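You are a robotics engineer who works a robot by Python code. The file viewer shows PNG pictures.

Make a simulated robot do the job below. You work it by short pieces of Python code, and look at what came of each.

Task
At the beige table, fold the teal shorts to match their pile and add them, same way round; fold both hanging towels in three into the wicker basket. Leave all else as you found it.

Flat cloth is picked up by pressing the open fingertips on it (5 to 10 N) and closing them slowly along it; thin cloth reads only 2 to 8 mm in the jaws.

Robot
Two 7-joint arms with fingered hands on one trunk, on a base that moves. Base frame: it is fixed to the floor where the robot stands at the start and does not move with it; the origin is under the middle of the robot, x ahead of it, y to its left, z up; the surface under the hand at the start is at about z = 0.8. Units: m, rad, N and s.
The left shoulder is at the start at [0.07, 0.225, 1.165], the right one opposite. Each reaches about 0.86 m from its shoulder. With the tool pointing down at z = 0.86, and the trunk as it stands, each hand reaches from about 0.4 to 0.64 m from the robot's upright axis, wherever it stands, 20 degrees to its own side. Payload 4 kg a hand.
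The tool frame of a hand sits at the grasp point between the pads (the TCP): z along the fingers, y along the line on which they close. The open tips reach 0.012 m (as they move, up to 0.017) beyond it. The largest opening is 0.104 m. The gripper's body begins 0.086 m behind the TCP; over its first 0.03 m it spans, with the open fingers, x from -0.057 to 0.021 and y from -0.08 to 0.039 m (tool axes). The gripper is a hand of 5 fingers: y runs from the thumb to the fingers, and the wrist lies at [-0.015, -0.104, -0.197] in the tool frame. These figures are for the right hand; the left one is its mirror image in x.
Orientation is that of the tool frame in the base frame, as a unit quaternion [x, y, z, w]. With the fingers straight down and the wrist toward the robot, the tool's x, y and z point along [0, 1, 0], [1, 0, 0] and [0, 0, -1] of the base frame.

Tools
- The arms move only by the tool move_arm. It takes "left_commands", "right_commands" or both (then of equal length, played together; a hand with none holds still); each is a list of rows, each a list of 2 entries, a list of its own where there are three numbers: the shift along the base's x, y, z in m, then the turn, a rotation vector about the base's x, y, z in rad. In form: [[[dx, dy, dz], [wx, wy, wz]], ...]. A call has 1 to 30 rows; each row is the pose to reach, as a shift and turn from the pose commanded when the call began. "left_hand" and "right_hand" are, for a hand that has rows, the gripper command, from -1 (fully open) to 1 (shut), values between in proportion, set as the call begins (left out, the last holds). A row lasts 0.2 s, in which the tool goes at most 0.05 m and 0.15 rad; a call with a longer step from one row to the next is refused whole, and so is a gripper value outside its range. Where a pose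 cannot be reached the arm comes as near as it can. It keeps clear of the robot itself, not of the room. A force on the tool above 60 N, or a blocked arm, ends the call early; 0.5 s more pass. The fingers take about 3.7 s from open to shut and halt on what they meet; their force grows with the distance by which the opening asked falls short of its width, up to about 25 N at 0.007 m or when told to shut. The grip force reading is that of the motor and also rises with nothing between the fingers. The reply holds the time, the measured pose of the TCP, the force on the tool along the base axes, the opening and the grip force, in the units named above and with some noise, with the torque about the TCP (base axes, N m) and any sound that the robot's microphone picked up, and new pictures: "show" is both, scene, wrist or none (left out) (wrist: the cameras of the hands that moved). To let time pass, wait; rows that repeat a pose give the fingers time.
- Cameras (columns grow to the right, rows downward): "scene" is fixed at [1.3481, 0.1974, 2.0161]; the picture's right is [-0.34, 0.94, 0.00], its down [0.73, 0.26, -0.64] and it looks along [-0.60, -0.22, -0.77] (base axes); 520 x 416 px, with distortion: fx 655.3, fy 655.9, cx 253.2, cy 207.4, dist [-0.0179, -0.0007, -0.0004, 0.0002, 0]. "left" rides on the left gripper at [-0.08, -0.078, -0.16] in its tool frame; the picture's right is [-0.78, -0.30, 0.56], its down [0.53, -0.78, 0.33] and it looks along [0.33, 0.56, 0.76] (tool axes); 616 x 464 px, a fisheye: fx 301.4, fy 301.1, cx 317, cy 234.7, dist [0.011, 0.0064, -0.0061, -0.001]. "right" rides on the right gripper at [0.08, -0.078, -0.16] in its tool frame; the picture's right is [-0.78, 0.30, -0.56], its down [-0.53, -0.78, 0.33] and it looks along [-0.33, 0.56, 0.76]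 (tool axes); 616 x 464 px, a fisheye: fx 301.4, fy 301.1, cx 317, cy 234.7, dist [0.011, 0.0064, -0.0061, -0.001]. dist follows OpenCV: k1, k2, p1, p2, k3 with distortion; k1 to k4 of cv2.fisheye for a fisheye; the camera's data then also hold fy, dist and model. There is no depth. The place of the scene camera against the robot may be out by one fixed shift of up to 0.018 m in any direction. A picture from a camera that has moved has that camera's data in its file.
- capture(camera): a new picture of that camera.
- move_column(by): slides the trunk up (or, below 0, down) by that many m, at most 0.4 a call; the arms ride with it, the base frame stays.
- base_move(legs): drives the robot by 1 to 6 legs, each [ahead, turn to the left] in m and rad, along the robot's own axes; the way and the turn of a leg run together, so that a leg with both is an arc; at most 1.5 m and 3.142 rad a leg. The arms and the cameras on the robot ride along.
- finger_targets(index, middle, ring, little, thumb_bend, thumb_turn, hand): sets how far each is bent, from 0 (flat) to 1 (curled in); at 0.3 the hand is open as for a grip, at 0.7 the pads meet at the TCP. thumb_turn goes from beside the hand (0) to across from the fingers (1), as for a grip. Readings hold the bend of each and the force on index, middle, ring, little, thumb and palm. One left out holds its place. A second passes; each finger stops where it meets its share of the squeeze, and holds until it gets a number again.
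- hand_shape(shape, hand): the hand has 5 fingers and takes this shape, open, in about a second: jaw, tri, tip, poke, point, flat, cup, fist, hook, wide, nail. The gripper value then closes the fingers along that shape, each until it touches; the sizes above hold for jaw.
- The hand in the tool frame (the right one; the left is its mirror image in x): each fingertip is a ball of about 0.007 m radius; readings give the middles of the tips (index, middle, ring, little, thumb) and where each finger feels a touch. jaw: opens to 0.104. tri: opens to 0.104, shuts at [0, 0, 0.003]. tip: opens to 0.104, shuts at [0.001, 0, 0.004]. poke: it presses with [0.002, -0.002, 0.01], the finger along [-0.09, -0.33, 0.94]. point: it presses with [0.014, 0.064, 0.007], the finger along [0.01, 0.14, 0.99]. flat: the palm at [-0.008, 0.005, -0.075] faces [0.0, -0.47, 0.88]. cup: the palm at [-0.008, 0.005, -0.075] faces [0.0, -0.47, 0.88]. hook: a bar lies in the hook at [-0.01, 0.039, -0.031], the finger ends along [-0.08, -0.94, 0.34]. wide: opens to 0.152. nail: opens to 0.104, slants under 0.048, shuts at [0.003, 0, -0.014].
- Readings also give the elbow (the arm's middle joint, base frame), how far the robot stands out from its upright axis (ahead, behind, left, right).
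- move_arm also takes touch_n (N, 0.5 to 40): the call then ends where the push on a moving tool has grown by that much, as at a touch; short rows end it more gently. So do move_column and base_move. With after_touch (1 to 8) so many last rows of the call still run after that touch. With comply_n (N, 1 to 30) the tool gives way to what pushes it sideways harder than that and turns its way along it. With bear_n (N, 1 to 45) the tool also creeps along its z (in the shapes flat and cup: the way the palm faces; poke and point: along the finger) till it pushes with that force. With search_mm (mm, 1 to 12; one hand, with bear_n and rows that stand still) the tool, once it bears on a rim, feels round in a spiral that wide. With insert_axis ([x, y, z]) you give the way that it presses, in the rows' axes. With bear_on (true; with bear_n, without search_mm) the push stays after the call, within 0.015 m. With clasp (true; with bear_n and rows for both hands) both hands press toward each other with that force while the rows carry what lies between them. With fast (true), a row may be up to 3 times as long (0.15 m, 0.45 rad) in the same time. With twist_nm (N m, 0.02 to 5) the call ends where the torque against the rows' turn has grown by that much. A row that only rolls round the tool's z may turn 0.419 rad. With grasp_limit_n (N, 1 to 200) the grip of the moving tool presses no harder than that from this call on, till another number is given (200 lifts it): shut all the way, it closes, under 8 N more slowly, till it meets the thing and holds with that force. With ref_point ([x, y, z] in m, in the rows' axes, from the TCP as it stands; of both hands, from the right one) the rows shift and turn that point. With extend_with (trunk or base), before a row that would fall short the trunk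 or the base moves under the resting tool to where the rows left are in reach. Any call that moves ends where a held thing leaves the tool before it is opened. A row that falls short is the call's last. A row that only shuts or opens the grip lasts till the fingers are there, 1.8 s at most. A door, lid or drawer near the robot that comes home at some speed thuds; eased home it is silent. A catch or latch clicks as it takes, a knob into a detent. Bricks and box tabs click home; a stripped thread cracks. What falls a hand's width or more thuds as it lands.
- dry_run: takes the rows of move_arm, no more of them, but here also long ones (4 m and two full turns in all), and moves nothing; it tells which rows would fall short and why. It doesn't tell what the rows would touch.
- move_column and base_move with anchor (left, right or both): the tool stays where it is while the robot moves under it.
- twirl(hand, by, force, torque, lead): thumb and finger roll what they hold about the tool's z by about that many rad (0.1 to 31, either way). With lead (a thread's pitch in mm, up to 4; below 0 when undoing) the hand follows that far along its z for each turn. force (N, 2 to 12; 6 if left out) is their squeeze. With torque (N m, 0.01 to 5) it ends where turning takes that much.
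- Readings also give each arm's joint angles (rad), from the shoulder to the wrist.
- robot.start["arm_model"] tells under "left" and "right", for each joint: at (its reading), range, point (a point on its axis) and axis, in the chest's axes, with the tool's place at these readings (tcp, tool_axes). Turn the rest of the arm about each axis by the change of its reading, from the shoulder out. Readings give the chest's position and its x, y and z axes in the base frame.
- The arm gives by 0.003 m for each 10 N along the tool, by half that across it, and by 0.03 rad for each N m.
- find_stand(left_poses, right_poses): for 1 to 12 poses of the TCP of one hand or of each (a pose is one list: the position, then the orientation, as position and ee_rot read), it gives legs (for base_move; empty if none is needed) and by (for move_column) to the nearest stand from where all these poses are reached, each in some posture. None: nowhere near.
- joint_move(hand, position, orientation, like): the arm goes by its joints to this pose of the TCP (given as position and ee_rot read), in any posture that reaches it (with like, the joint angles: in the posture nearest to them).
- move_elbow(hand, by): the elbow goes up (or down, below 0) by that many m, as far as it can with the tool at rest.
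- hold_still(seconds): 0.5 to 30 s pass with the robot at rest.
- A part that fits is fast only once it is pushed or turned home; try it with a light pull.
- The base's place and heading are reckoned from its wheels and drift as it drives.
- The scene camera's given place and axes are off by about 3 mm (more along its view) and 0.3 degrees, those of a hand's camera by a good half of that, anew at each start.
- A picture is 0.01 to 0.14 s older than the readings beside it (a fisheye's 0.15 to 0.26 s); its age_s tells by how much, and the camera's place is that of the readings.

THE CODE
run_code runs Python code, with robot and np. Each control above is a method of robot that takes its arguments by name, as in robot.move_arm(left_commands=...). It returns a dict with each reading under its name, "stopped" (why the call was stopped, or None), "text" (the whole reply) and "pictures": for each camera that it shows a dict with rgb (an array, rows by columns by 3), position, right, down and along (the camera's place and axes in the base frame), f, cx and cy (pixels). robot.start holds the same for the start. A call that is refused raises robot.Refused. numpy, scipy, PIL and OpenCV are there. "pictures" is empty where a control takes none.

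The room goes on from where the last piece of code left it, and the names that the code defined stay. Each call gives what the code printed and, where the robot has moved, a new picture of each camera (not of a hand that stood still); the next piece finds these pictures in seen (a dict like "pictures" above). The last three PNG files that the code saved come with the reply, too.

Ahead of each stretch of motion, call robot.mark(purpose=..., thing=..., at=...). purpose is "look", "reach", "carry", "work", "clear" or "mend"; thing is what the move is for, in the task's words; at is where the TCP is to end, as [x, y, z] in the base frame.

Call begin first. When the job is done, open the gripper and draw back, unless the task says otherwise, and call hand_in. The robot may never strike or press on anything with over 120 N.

Request:
begin()

```text
The code runs in /workdir/runs/start0.
clock: 0.0
left_position: [0.4839, 0.2253, 1.2718]
left_ee_rot: [0.707, 0.707, -0.001, -0.001]
left_force: [0.0, 0.0, 0.0]
left_ft_torque: [0.0, 0.0, 0.0]
left_finger_gap: 0.1037
left_finger_force: 0.1
left_shape: jaw
left_bend: [0.3, 0.3, 0.3, 0.3, 0.3, 0.97]
left_finger forces: [0.0, 0.0, 0.0, 0.0, 0.1, 0.0]
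left_fingertips: [[-0.0064, 0.0582, 0.0029], [0.0106, 0.0588, 0.0042], [0.0276, 0.0596, -0.0003], [0.043, 0.0569, -0.0193], [-0.0004, -0.0584, 0.0011]]
left_joint angles: [2.281, 0.887, -1.482, 1.778, 1.641, -1.7, 0.897]
left_elbow: [0.239, 0.468, 1.312]
right_position: [0.5075, -0.2495, 1.2657]
right_ee_rot: [0.707, 0.707, 0.0, 0.0]
right_force: [0.0, 0.0, 0.0]
right_ft_torque: [0.0, 0.0, 0.0]
right_finger_gap: 0.1037
right_finger_force: 0.0
right_shape: jaw
right_bend: [0.3, 0.3, 0.3, 0.3, 0.3, 0.97]
right_finger forces: [0.0, 0.0, 0.1, 0.0, 0.0, 0.1]
right_fingertips: [[0.0061, 0.0586, 0.0031], [-0.0108, 0.0593, 0.004], [-0.028, 0.0589, 0.0002], [-0.0435, 0.0569, -0.0183], [0.0005, -0.0586, 0.0022]]
right_joint angles: [2.189, 0.908, -1.419, 1.717, -1.569, 1.703, -2.332]
right_elbow: [0.246, -0.473, 1.294]
trunk travel left (down, up): [-0.66, 0.28]
robot x, y, heading: [-0.0015, -0.001, -0.002]
stands out: [0.58, 0.27, 0.54, 0.54]
chest position: [0.0002, -0.0, 1.1647]
chest axes: [[1.0, 0.0, -0.0002], [0.0, 1.0, 0.0], [0.0002, 0.0, 1.0]]
at 0 s; pictures: scene, right, left
```

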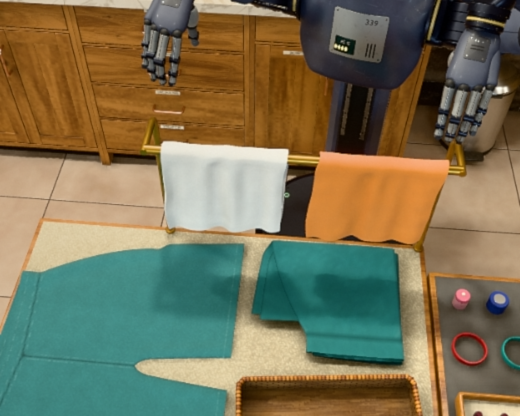

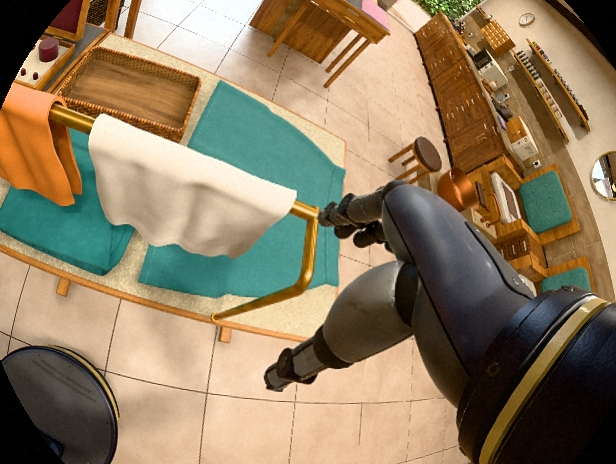

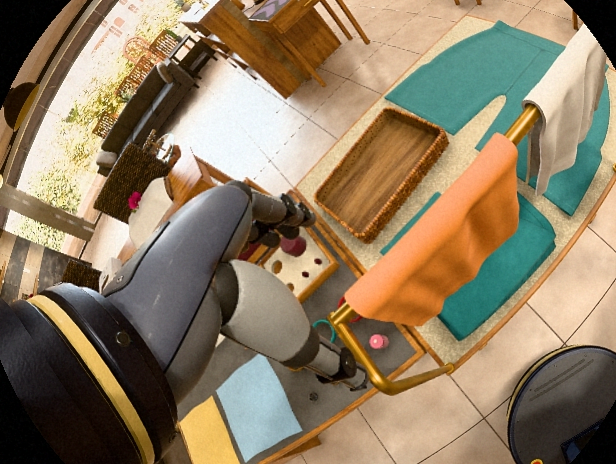

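```python
import numpy as np, cv2, json
from PIL import Image
print(robot.start.keys())
for k,v in robot.start['pictures'].items():
    print(k,{a:(b if a!='rgb' else b.shape) for a,b in v.items()})
print(robot.start['arm_model'])
def save(p,name,s=2,crop=None):
    im=p['rgb'] if isinstance(p,dict) else p
    if crop: im=im[crop[1]:crop[3],crop[0]:crop[2]]
    im=cv2.resize(im,None,fx=s,fy=s,interpolation=cv2.INTER_CUBIC)
    Image.fromarray(im).save(name)
P0=robot.start['pictures']
save(P0['scene'],'s.png',2.5); save(P0['left'],'l.png',2.2); save(P0['right'],'r.png',2.2)
```

```text
dict_keys(['stopped', 'text', 'clock', 'left_position', 'left_ee_rot', 'left_force', 'left_ft_torque', 'left_finger_gap', 'left_finger_force', 'left_shape', 'left_bend', 'left_finger forces', 'left_fingertips', 'left_joint angles', 'left_elbow', 'right_position', 'right_ee_rot', 'right_force', 'right_ft_torque', 'right_finger_gap', 'right_finger_force', 'right_shape', 'right_bend', 'right_finger forces', 'right_fingertips', 'right_joint angles', 'right_elbow', 'trunk travel left (down, up)', 'robot x, y, heading', 'stands out', 'chest position', 'chest axes', 'pictures', 'arm_model'])
scene {'position': array([1.3481, 0.1974, 2.0161]), 'right': array([-0.3421,  0.9397,  0.    ]), 'down': array([ 0.7254,  0.264 , -0.6357]), 'along': array([-0.5974, -0.2175, -0.7719]), 'f': 655.3, 'cx': 253.2, 'cy': 207.4, 'fy': 655.9, 'dist': array([-0.0179, -0.0007, -0.0004,  0.0002,  0.    ]), 'model': 'radial', 'age_s': 0.099, 'rgb': (416, 520, 3)}
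right {'position': array([ 0.4308, -0.1688,  1.4264]), 'right': array([ 0.2946, -0.776 ,  0.5577]), 'down': array([-0.7781, -0.5336, -0.3314]), 'along': array([ 0.5547, -0.3363, -0.761 ]), 'f': 301.4, 'cx': 317.0, 'cy': 234.7, 'fy': 301.1, 'dist': array([ 0.011 ,  0.0064, -0.0061, -0.001 ]), 'model': 'fisheye', 'age_s': 0.191, 'rgb': (464, 616, 3)}
left {'position': array([0.4055, 0.1447, 1.4315]), 'right': array([-0.2986, -0.7766, -0.5547]), 'down': array([-0.7766,  0.5356, -0.3318]), 'along': array([ 0.5547,  0.3317, -0.763 ]), 'f': 301.4, 'cx': 317.0, 'cy': 234.7, 'fy': 301.1, 'dist': array([ 0.011 ,  0.0064, -0.0061, -0.001 ]), 'model': 'fisheye', 'age_s': 0.213, 'rgb': (464, 616, 3)}
{'left': {'at': [2.28062, 0.8868, -1.48109, 1.77814, 1.64131, -1.69925, 0.89797], 'range': [[-1.15192, 2.96706], [-0.40143, 2.56563], [-2.56563, 2.56563], [0.03491, 2.51327], [-2.86234, 2.86234], [-2.00713, 2.00713], [-3.00197, 3.00197]], 'point': [[0.0698, 0.155, 0.0001], [0.0698, 0.225, 0.0001], [0.1172, 0.3017, 0.0408], [0.2385, 0.4682, 0.1474], [0.2914, 0.4039, 0.2048], [0.3793, 0.2404, 0.3048], [0.4124, 0.2404, 0.2608]], 'axis': [[0.0, -1.0, 0.0], [-0.6518, 0.0, 0.7584], [-0.4792, -0.7751, -0.4118], [0.7018, -0.0566, -0.7101], [-0.4172, 0.7754, -0.474], [-0.6255, -0.6234, -0.4692], [-0.6005, 0.0006, 0.7997]], 'slides': [False, False, False, False, False, False, False], 'tcp': [0.4835, 0.2253, 0.1073], 'tool_axes': [[0.0002, 1.0, -0.0006], [1.0, -0.0002, -0.0017], [-0.0017, -0.0006, -1.0]]}, 'right': {'at': [2.18917, 0.90757, -1.41808, 1.71775, -1.56853, 1.70362, -2.33246], 'range': [[-1.15192, 2.96706], [-0.40143, 2.56563], [-2.56563, 2.56563], [0.03491, 2.51327], [-2.86234, 2.86234], [-2.00713, 2.00713], [-3.00197, 3.00197]], 'point': [[0.0698, -0.155, 0.0001], [0.0698, -0.225, 0.0001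], [0.1195, -0.303, 0.0354], [0.2462, -0.4729, 0.1294], [0.3041, -0.4155, 0.1894], [0.4026, -0.2643, 0.2984], [0.4357, -0.2644, 0.2545]], 'axis': [[0.0, -1.0, 0.0], [0.5798, 0.0, -0.8147], [0.5016, -0.788, 0.357], [-0.6708, -0.0936, 0.7357], [0.4671, 0.7173, 0.5171], [-0.5776, 0.6903, -0.4357], [0.6017, -0.0007, -0.7987]], 'slides': [False, False, False, False, False, False, False], 'tcp': [0.507, -0.2495, 0.1012], 'tool_axes': [[0.0006, 1.0, -0.0004], [1.0, -0.0006, -0.0001], [-0.0001, -0.0004, -1.0]]}}
at 0 s; pictures: s.png, l.png, r.png
```

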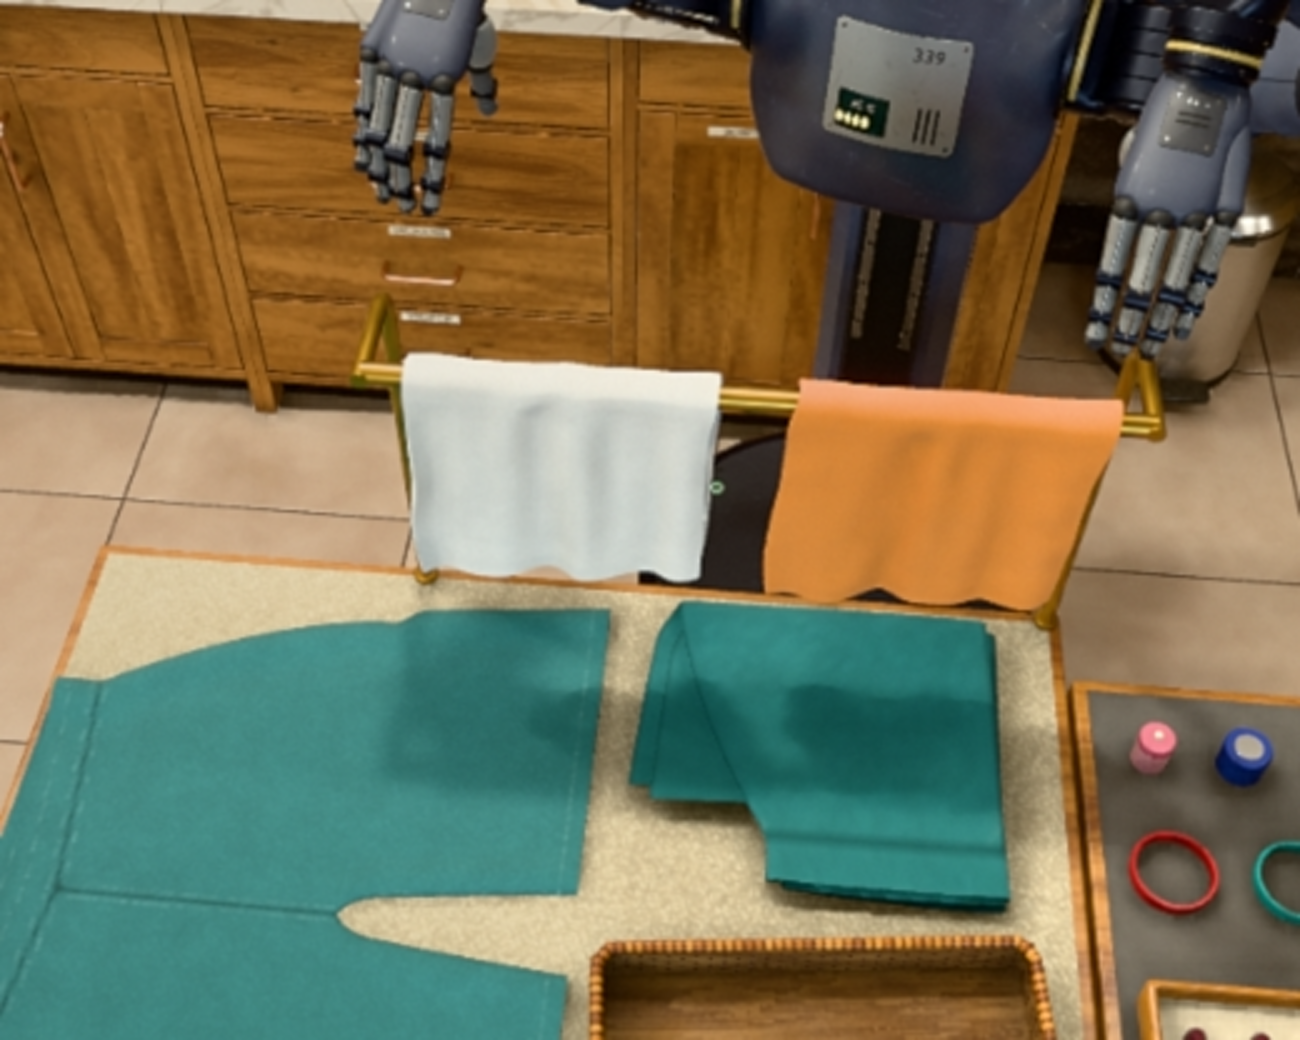

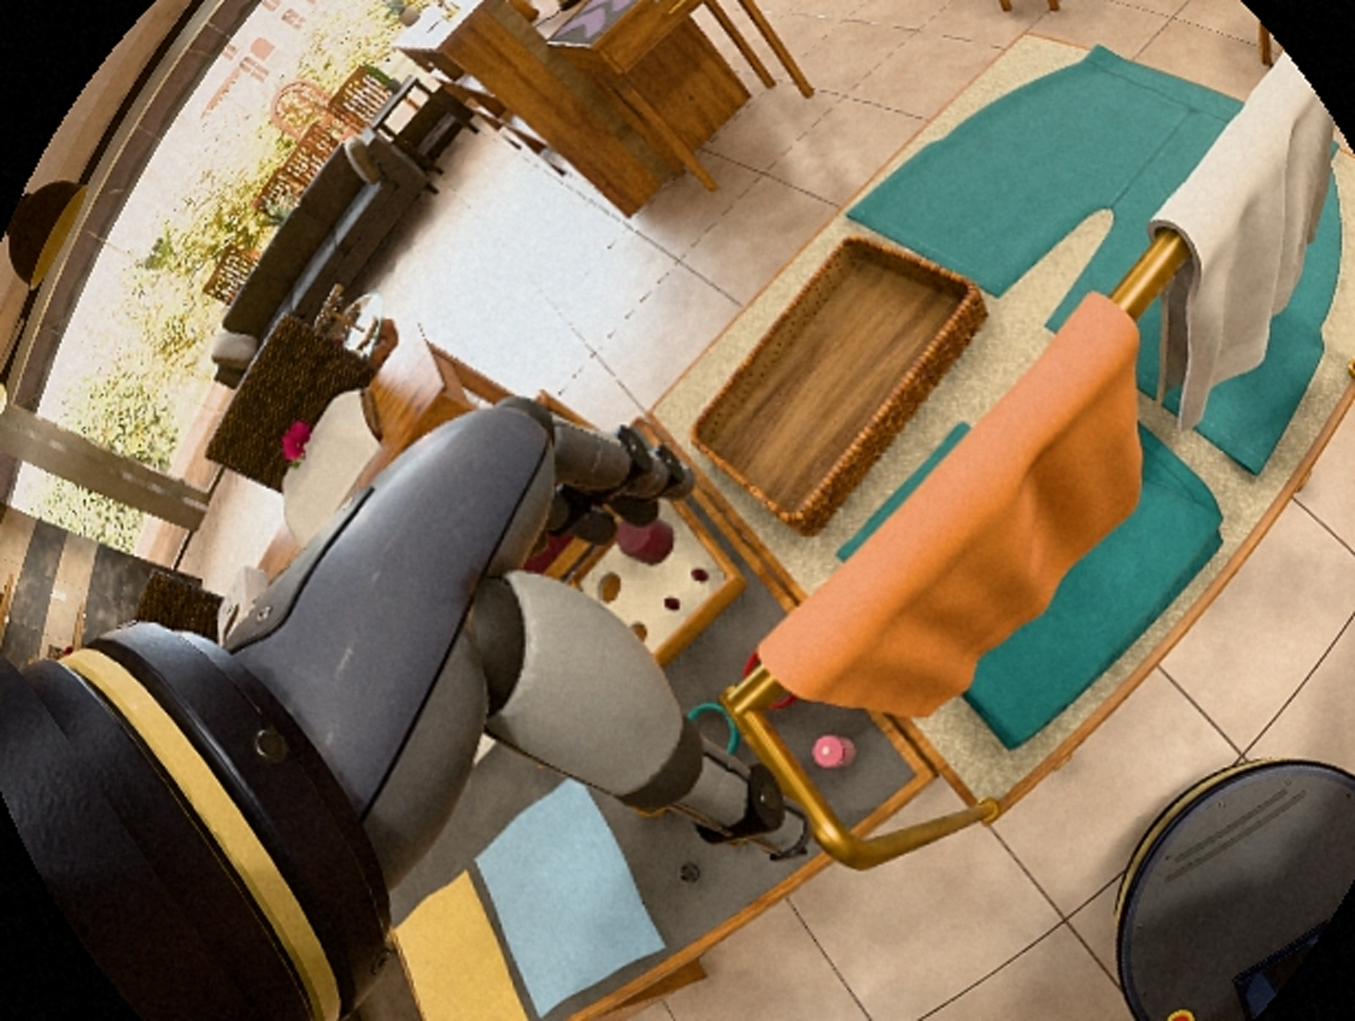

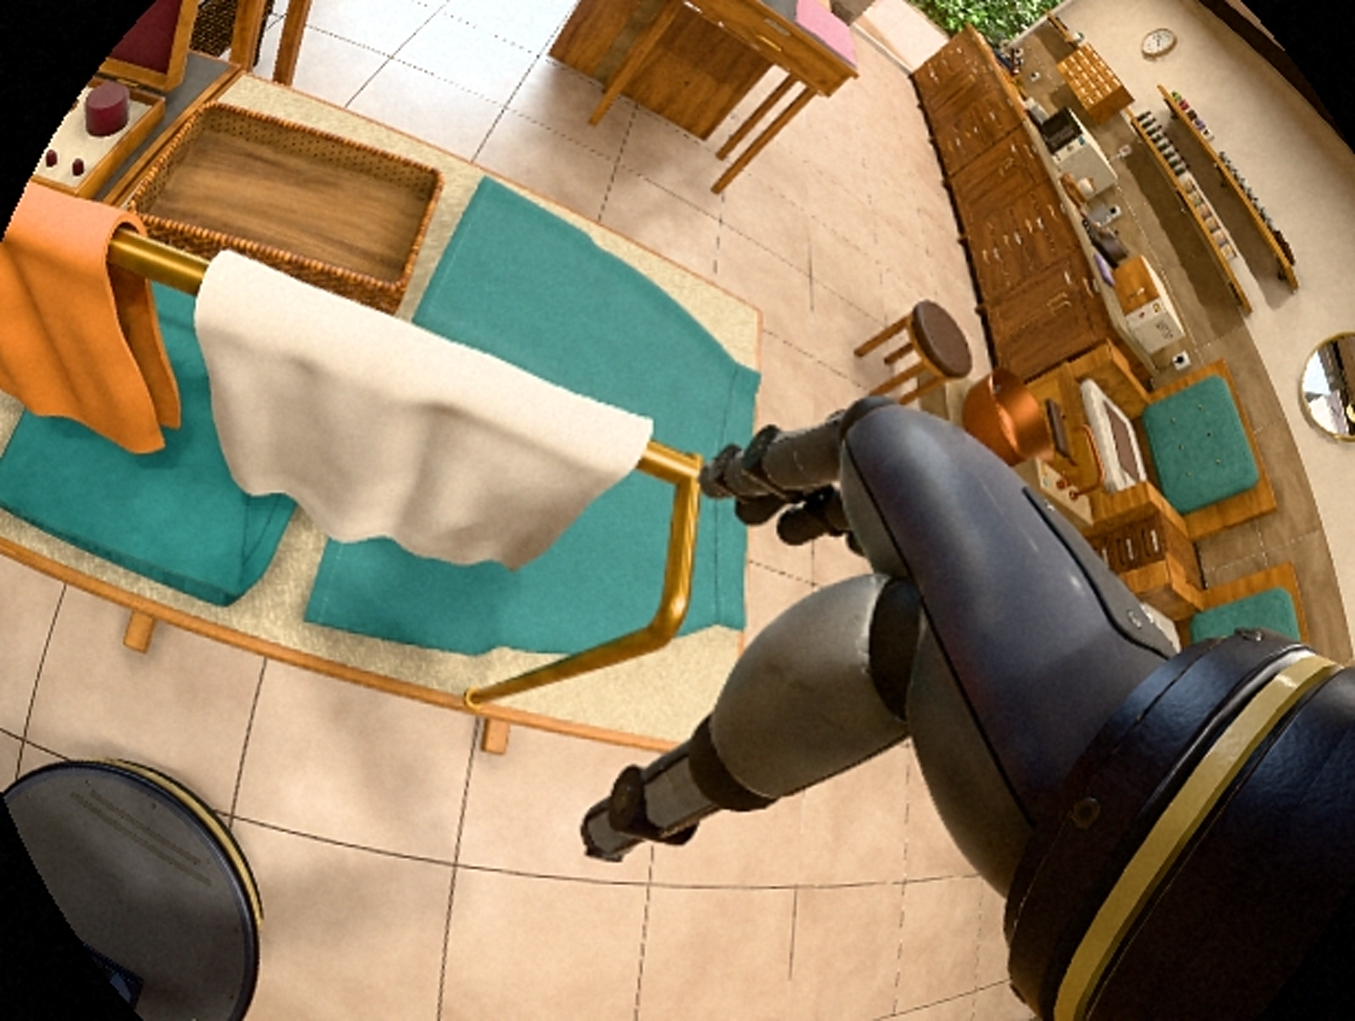

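```python
from scipy.spatial.transform import Rotation as Rot
def camR(p): return np.array([p['right'],p['down'],p['along']])
def K(p): return np.array([[p['f'],0,p['cx']],[0,p['fy'],p['cy']],[0,0,1.]])
def proj(p,X):
    X=np.asarray(X,float); sh=X.shape[:-1]
    c=(X.reshape(-1,3)-p['position'])@camR(p).T
    d=p['dist']
    if p['model']=='fisheye':
        r=np.hypot(c[:,0],c[:,1])+1e-12; th=np.arctan2(r,c[:,2])
        thd=th*(1+d[0]*th**2+d[1]*th**4+d[2]*th**6+d[3]*th**8)
        u=p['f']*thd*c[:,0]/r+p['cx']; v=p['fy']*thd*c[:,1]/r+p['cy']
        bad=th>1.45; u[bad]=-1e4; v[bad]=-1e4
    else:
        x=c[:,0]/c[:,2]; y=c[:,1]/c[:,2]; r2=x*x+y*y
        k=1+d[0]*r2+d[1]*r2*r2+d[4]*r2**3
        u=p['f']*(x*k+2*d[2]*x*y+d[3]*(r2+2*x*x))+p['cx']; v=p['fy']*(y*k+d[2]*(r2+2*y*y)+2*d[3]*x*y)+p['cy']
    return np.stack([u,v],-1).reshape(*sh,2)
def ray(p,uv):
    uv=np.array(uv,float).reshape(1,1,2)
    if p['model']=='fisheye':
        xd=(uv[0,0,0]-p['cx'])/p['f']; yd=(uv[0,0,1]-p['cy'])/p['fy']; thd=np.hypot(xd,yd); d=p['dist']; th=thd
        for _ in range(20): th=thd/(1+d[0]*th**2+d[1]*th**4+d[2]*th**6+d[3]*th**8)
        c=np.array([np.sin(th)*xd/thd,np.sin(th)*yd/thd,np.cos(th)])
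    else:
        n=cv2.undistortPoints(uv,K(p),p['dist'])[0,0]; c=np.array([n[0],n[1],1])
    r=camR(p).T@c
    return r/np.linalg.norm(r)
def onz(p,uv,z):
    r=ray(p,uv); return p['position']+r*(z-p['position'][2])/r[2]
def tri(*obs):
    A=np.zeros((3,3)); b=np.zeros(3)
    for p,uv in obs:
        r=ray(p,uv); M=np.eye(3)-np.outer(r,r); A+=M; b+=M@p['position']
    X=np.linalg.solve(A,b)
    res=[np.linalg.norm((np.eye(3)-np.outer(ray(p,uv),ray(p,uv)))@(X-p['position'])) for p,uv in obs]
    return np.round(X,4),np.round(res,4)
def topview(p,z,xr=(0.3,1.2),yr=(-0.8,0.6),res=0.001,grid=0.1):
    # picture: up = +x, left = +y
    xs=np.arange(xr[1],xr[0],-res); ys=np.arange(yr[1],yr[0],-res)
    X,Y=np.meshgrid(xs,ys,indexing='ij')
    uv=proj(p,np.stack([X,Y,np.full_like(X,z)],-1)).astype(np.float32)
    im=cv2.remap(p['rgb'],uv[...,0],uv[...,1],cv2.INTER_CUBIC)
    if grid:
        ov=im.copy()
        for x in np.arange(np.ceil(xr[0]/grid)*grid,xr[1],grid):
            r=int(round((xr[1]-x)/res)); cv2.line(ov,(0,r),(im.shape[1],r),(255,255,0),1)
        for y in np.arange(np.ceil(yr[0]/grid)*grid,yr[1],grid):
            c=int(round((yr[1]-y)/res)); cv2.line(ov,(c,0),(c,im.shape[0]),(255,255,0),1)
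        im=cv2.addWeighted(im,0.7,ov,0.3,0)
        for x in np.arange(np.ceil(xr[0]/grid)*grid,xr[1],grid):
            r=int(round((xr[1]-x)/res)); cv2.putText(im,'%.2f'%x,(2,r-2),0,0.5,(255,0,0),1)
        for y in np.arange(np.ceil(yr[0]/grid)*grid,yr[1],grid):
            c=int(round((yr[1]-y)/res)); cv2.putText(im,'%.2f'%y,(c+2,14),0,0.5,(255,0,0),1)
    return im
S,L,R=P0['scene'],P0['left'],P0['right']
# triangulate a few common points
print('near hem outer corner',tri((S,(609/2.5,610/2.5)),(L,(1256/2.2,474/2.2)),(R,(305/2.2,620/2.2))))
print('crotch',tri((S,(337/2.5,914/2.5)),(L,(1108/2.2,209/2.2))))
print('post R foot',tri((S,(426/2.5,577/2.5)),(R,(473/2.2,699/2.2))))
print('post L foot',tri((S,(1046/2.5,620/2.5)),(L,(988/2.2,812/2.2))))
print('bar R end',tri((S,(360/2.5,373/2.5)),(R,(697/2.2,468/2.2))))
print('bar L end',tri((S,(1160/2.5,428/2.5)),(L,(733/2.2,703/2.2))))
print('far hem outer',tri((L,(847/2.2,215/2.2)),(R,(484/2.2,177/2.2))))
print('far waist',tri((L,(1096/2.2,45/2.2)),(R,(758/2.2,372/2.2))))
for n,p in (('ts',S),('tl',L),('tr',R)): Image.fromarray(topview(p,0.8)).save(n+'.png')
```

```text
near hem outer corner (array([ 0.537 , -0.1195,  0.8243]), array([0.0037, 0.0058, 0.0043]))
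crotch (array([ 0.8827, -0.2174,  0.8158]), array([0.0049, 0.0049]))
post R foot (array([ 0.5559, -0.2912,  0.8247]), array([0.0014, 0.0014]))
post L foot (array([0.4091, 0.2515, 0.8239]), array([0.0012, 0.0012]))
bar R end (array([ 0.6382, -0.2694,  1.1763]), array([0.0001, 0.0001]))
bar L end (array([0.4957, 0.2757, 1.1745]), array([0.0026, 0.0026]))
far hem outer (array([1.1481, 0.0375, 0.8065]), array([0.0034, 0.0034]))
far waist (array([ 1.1374, -0.4413,  0.8271]), array([0.0033, 0.0033]))
at 0 s; pictures: ts.png, tl.png, tr.png
```

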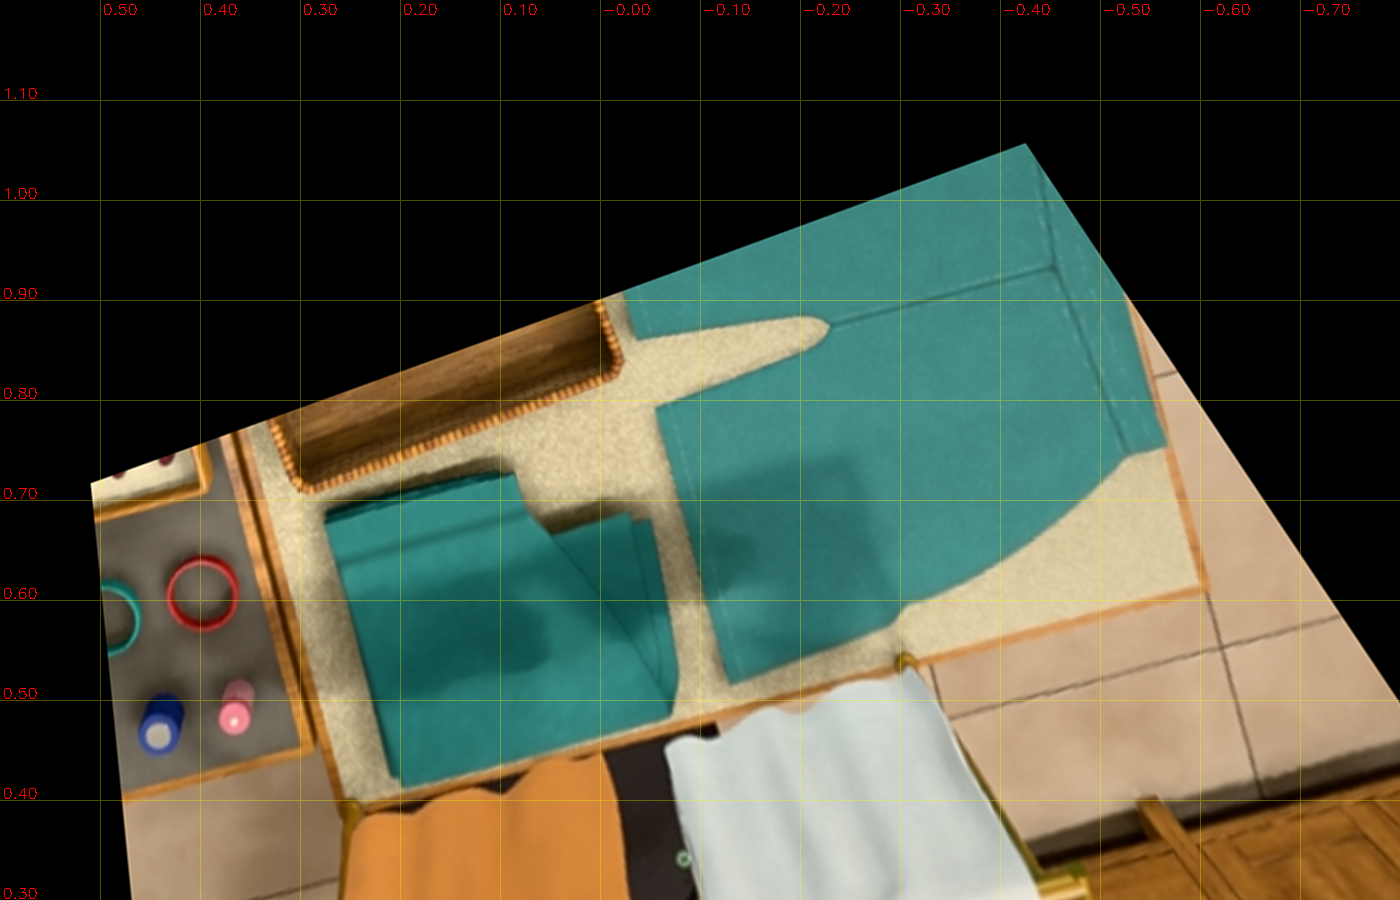

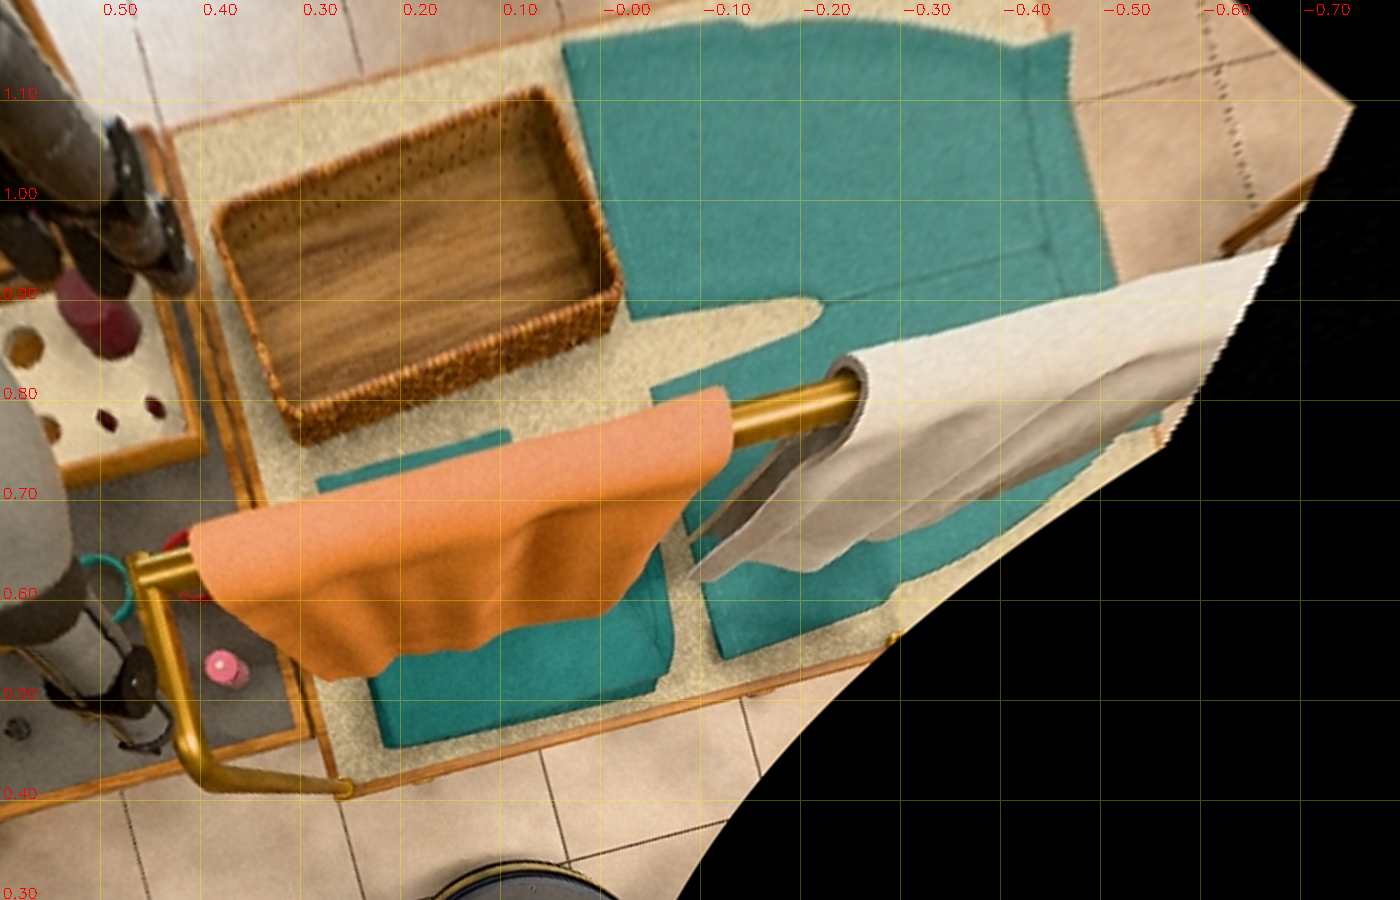

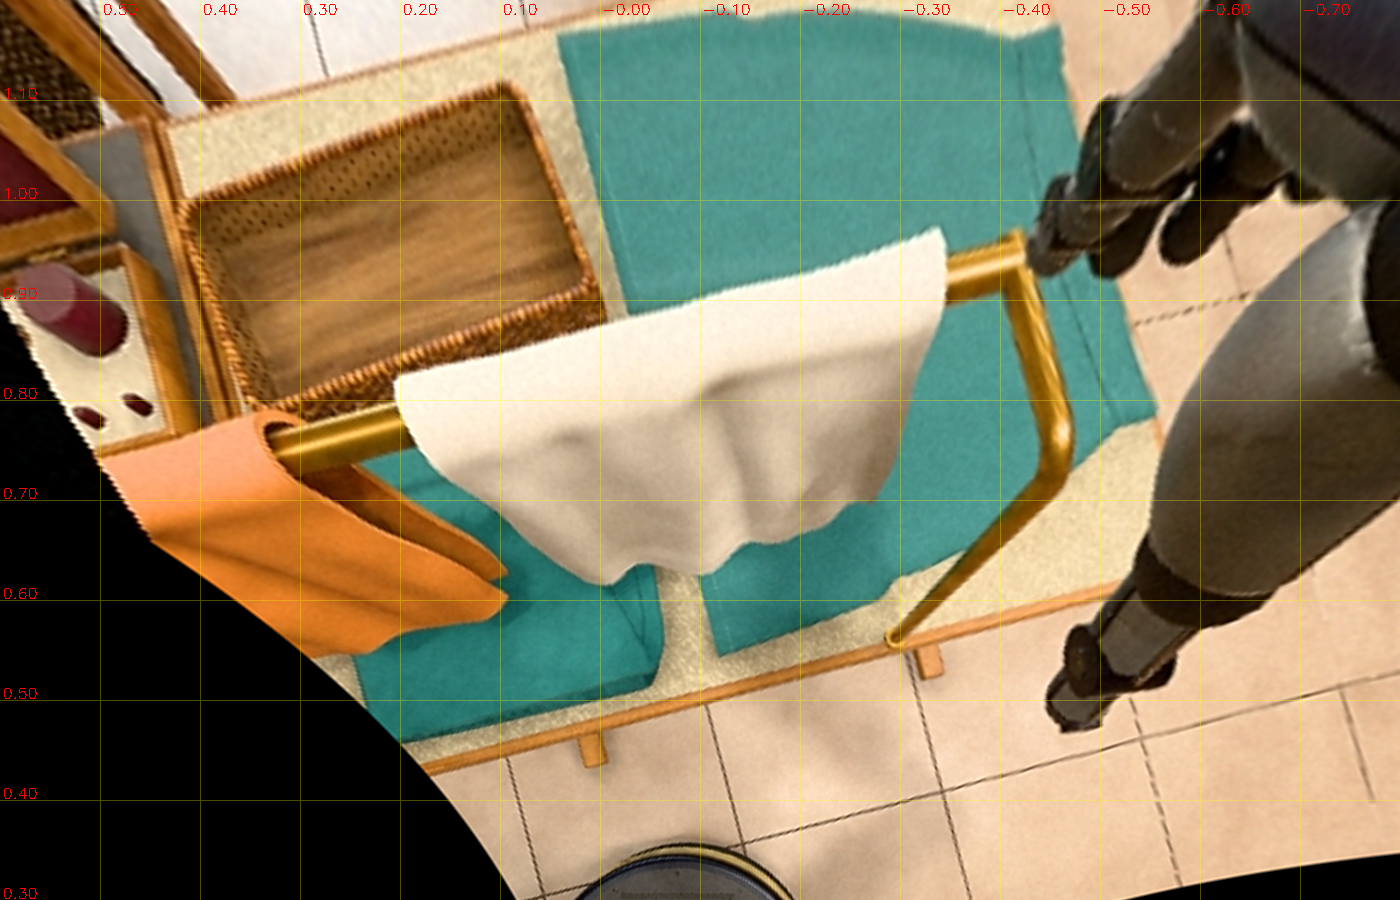

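```python
def avgcap(cam,n=8):
    ps=[robot.capture(camera=cam) for _ in range(n)]
    ps=[p['pictures'][cam] for p in ps]
    q=dict(ps[-1]); q['rgb']=np.mean([p['rgb'].astype(float) for p in ps],0).round().astype(np.uint8)
    q['position']=np.mean([p['position'] for p in ps],0)
    for k in('right','down','along'): q[k]=np.mean([p[k] for p in ps],0)
    return q
S=avgcap('scene',12); L=avgcap('left',12); R=avgcap('right',12)
def enh(im,g=0.7):
    return (255*(im/255.)**g).astype(np.uint8)
save(enh(S['rgb']),'s.png',7,(235,225,425,380))
save(enh(L['rgb']),'l.png',6,(360,170,600,370))
save(enh(R['rgb']),'r.png',7,(0,150,190,310))
print(S['position'],L['position'],R['position'])
```

```text
[1.3481 0.1974 2.0161] [0.4055 0.1447 1.4315] [ 0.4308 -0.1688  1.4264]
at 0 s; pictures: s.png, l.png, r.png
```

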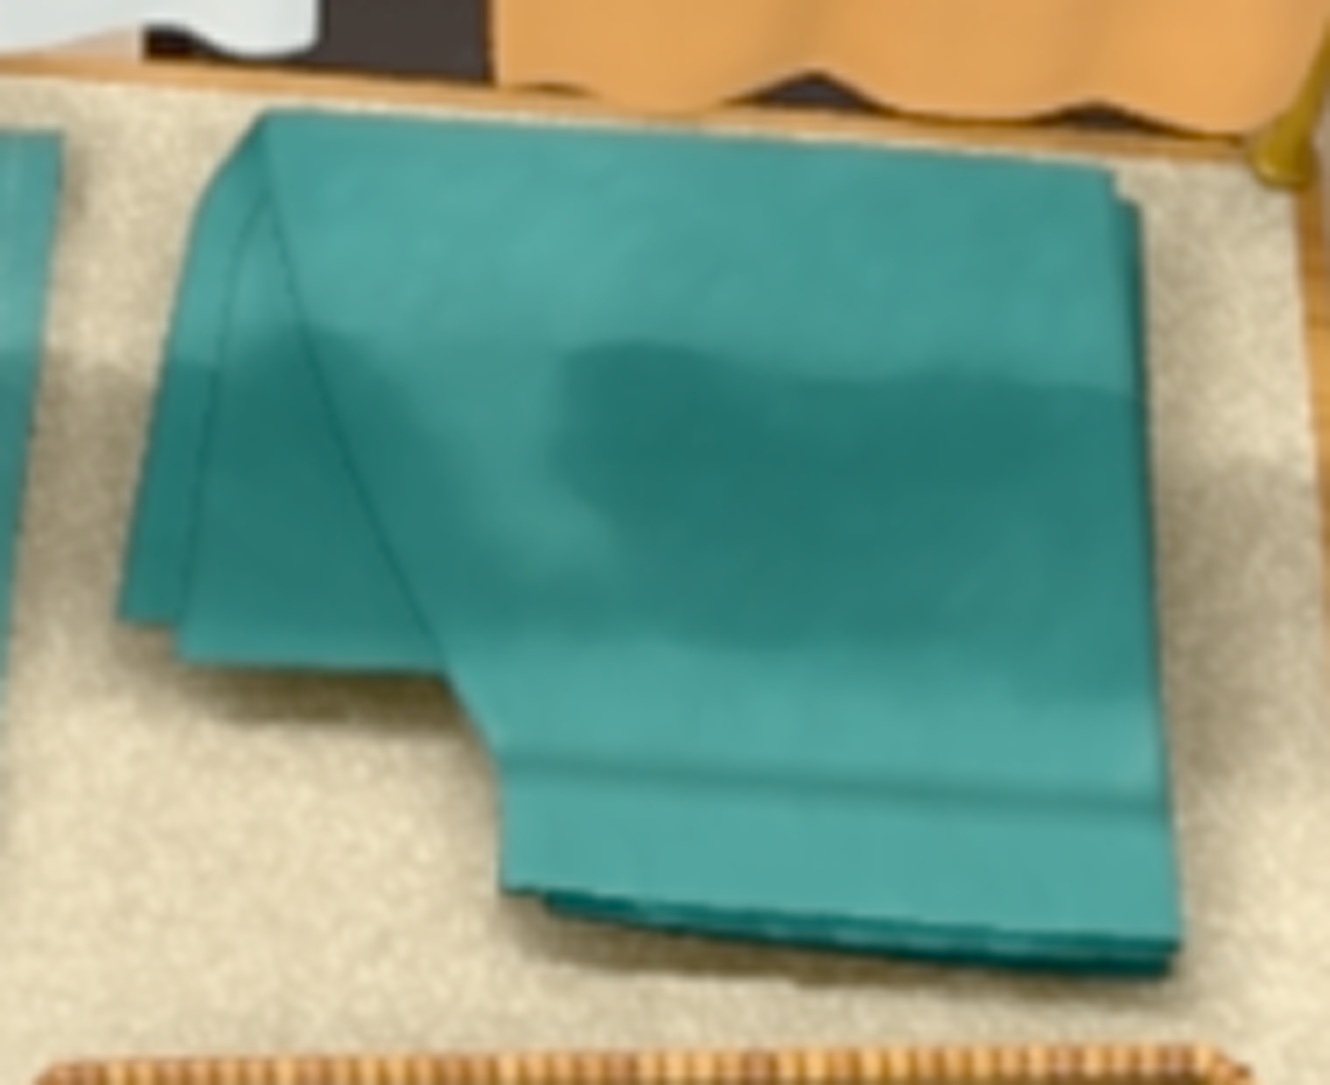

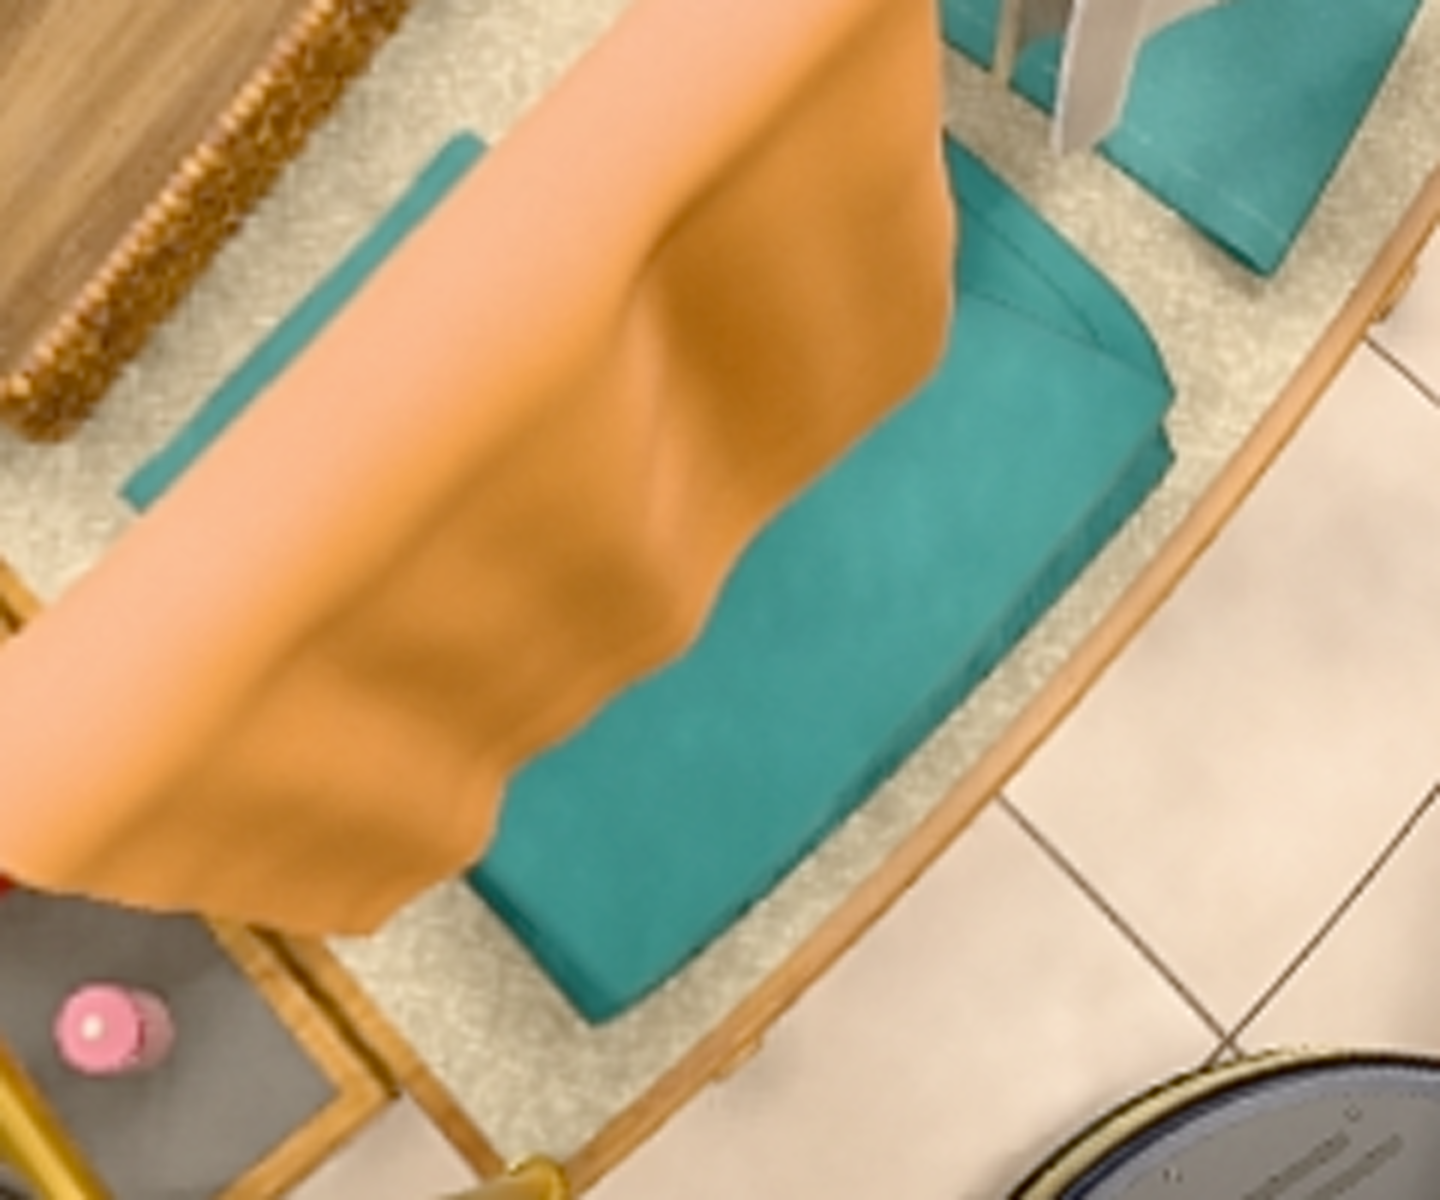

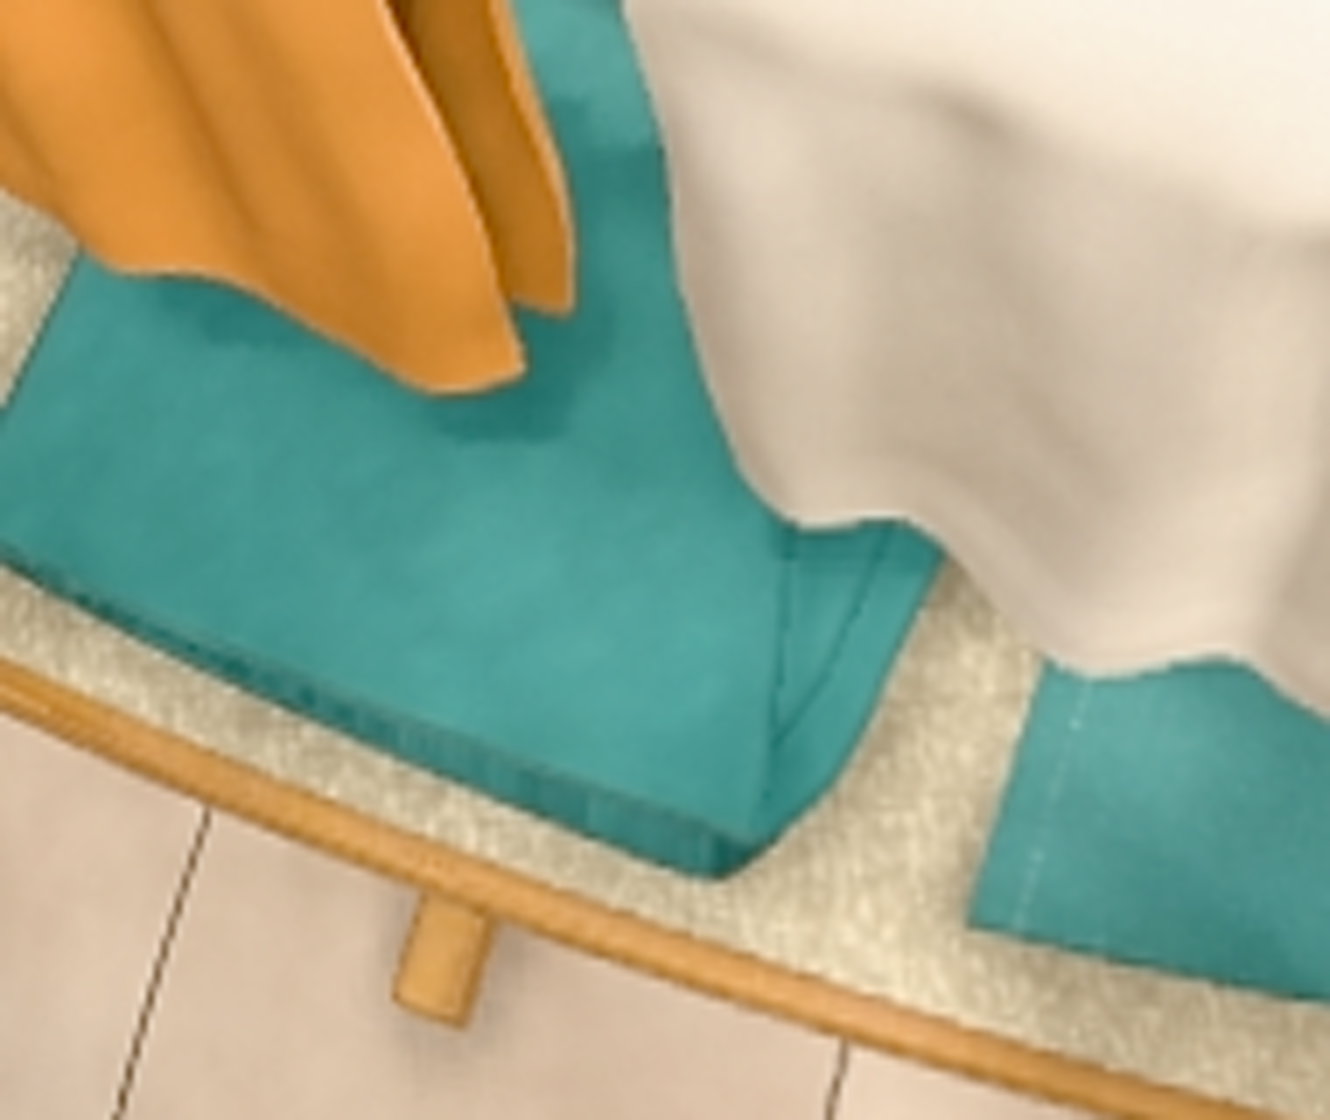

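```python
cs=lambda x,y:(235+(x+.5)/7-.5,225+(y+.5)/7-.5)
cl=lambda x,y:(360+(x+.5)/6-.5,170+(y+.5)/6-.5)
cr=lambda x,y:(0+(x+.5)/7-.5,150+(y+.5)/7-.5)
print('hem near outer L-R',tri((L,cl(1270,277)),(R,cr(970,925))))
print('hem near outer S',onz(S,cs(62,130),0.81))
print('pile top near right L-R',tri((L,cl(1173,400)),(R,cr(765,845))))
print('  with S',tri((L,cl(1173,400)),(R,cr(765,845)),(S,cs(268,113))))
print('pile waist hip corner',tri((L,cl(468,130)),(S,cs(503,888))))
print('pile waist centre corner',tri((L,cl(120,493)),(S,cs(1180,940))))
print('pile near left',tri((L,cl(597,1022)),(S,cs(1113,172))))
save(enh(L['rgb']),'l.png',4,(280,0,616,260))
save(enh(R['rgb']),'r.png',4,(30,20,380,350))
save(enh(S['rgb']),'s.png',4,(130,105,480,265))
```

```text
hem near outer L-R (array([ 0.5404, -0.1204,  0.808 ]), array([0.0022, 0.0022]))
hem near outer S [ 0.52150536 -0.1272875   0.81      ]
pile top near right L-R (array([ 0.5253, -0.0596,  0.8182]), array([0.0025, 0.0025]))
  with S (array([ 0.5197, -0.0583,  0.842 ]), array([0.0064, 0.0069, 0.0041]))
pile waist hip corner (array([0.7471, 0.0923, 0.8395]), array([0.0021, 0.0021]))
pile waist centre corner (array([0.6988, 0.2739, 0.8419]), array([0.0011, 0.0011]))
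pile near left (array([0.4503, 0.2034, 0.8495]), array([0.005, 0.005]))
at 0 s; pictures: l.png, r.png, s.png
```

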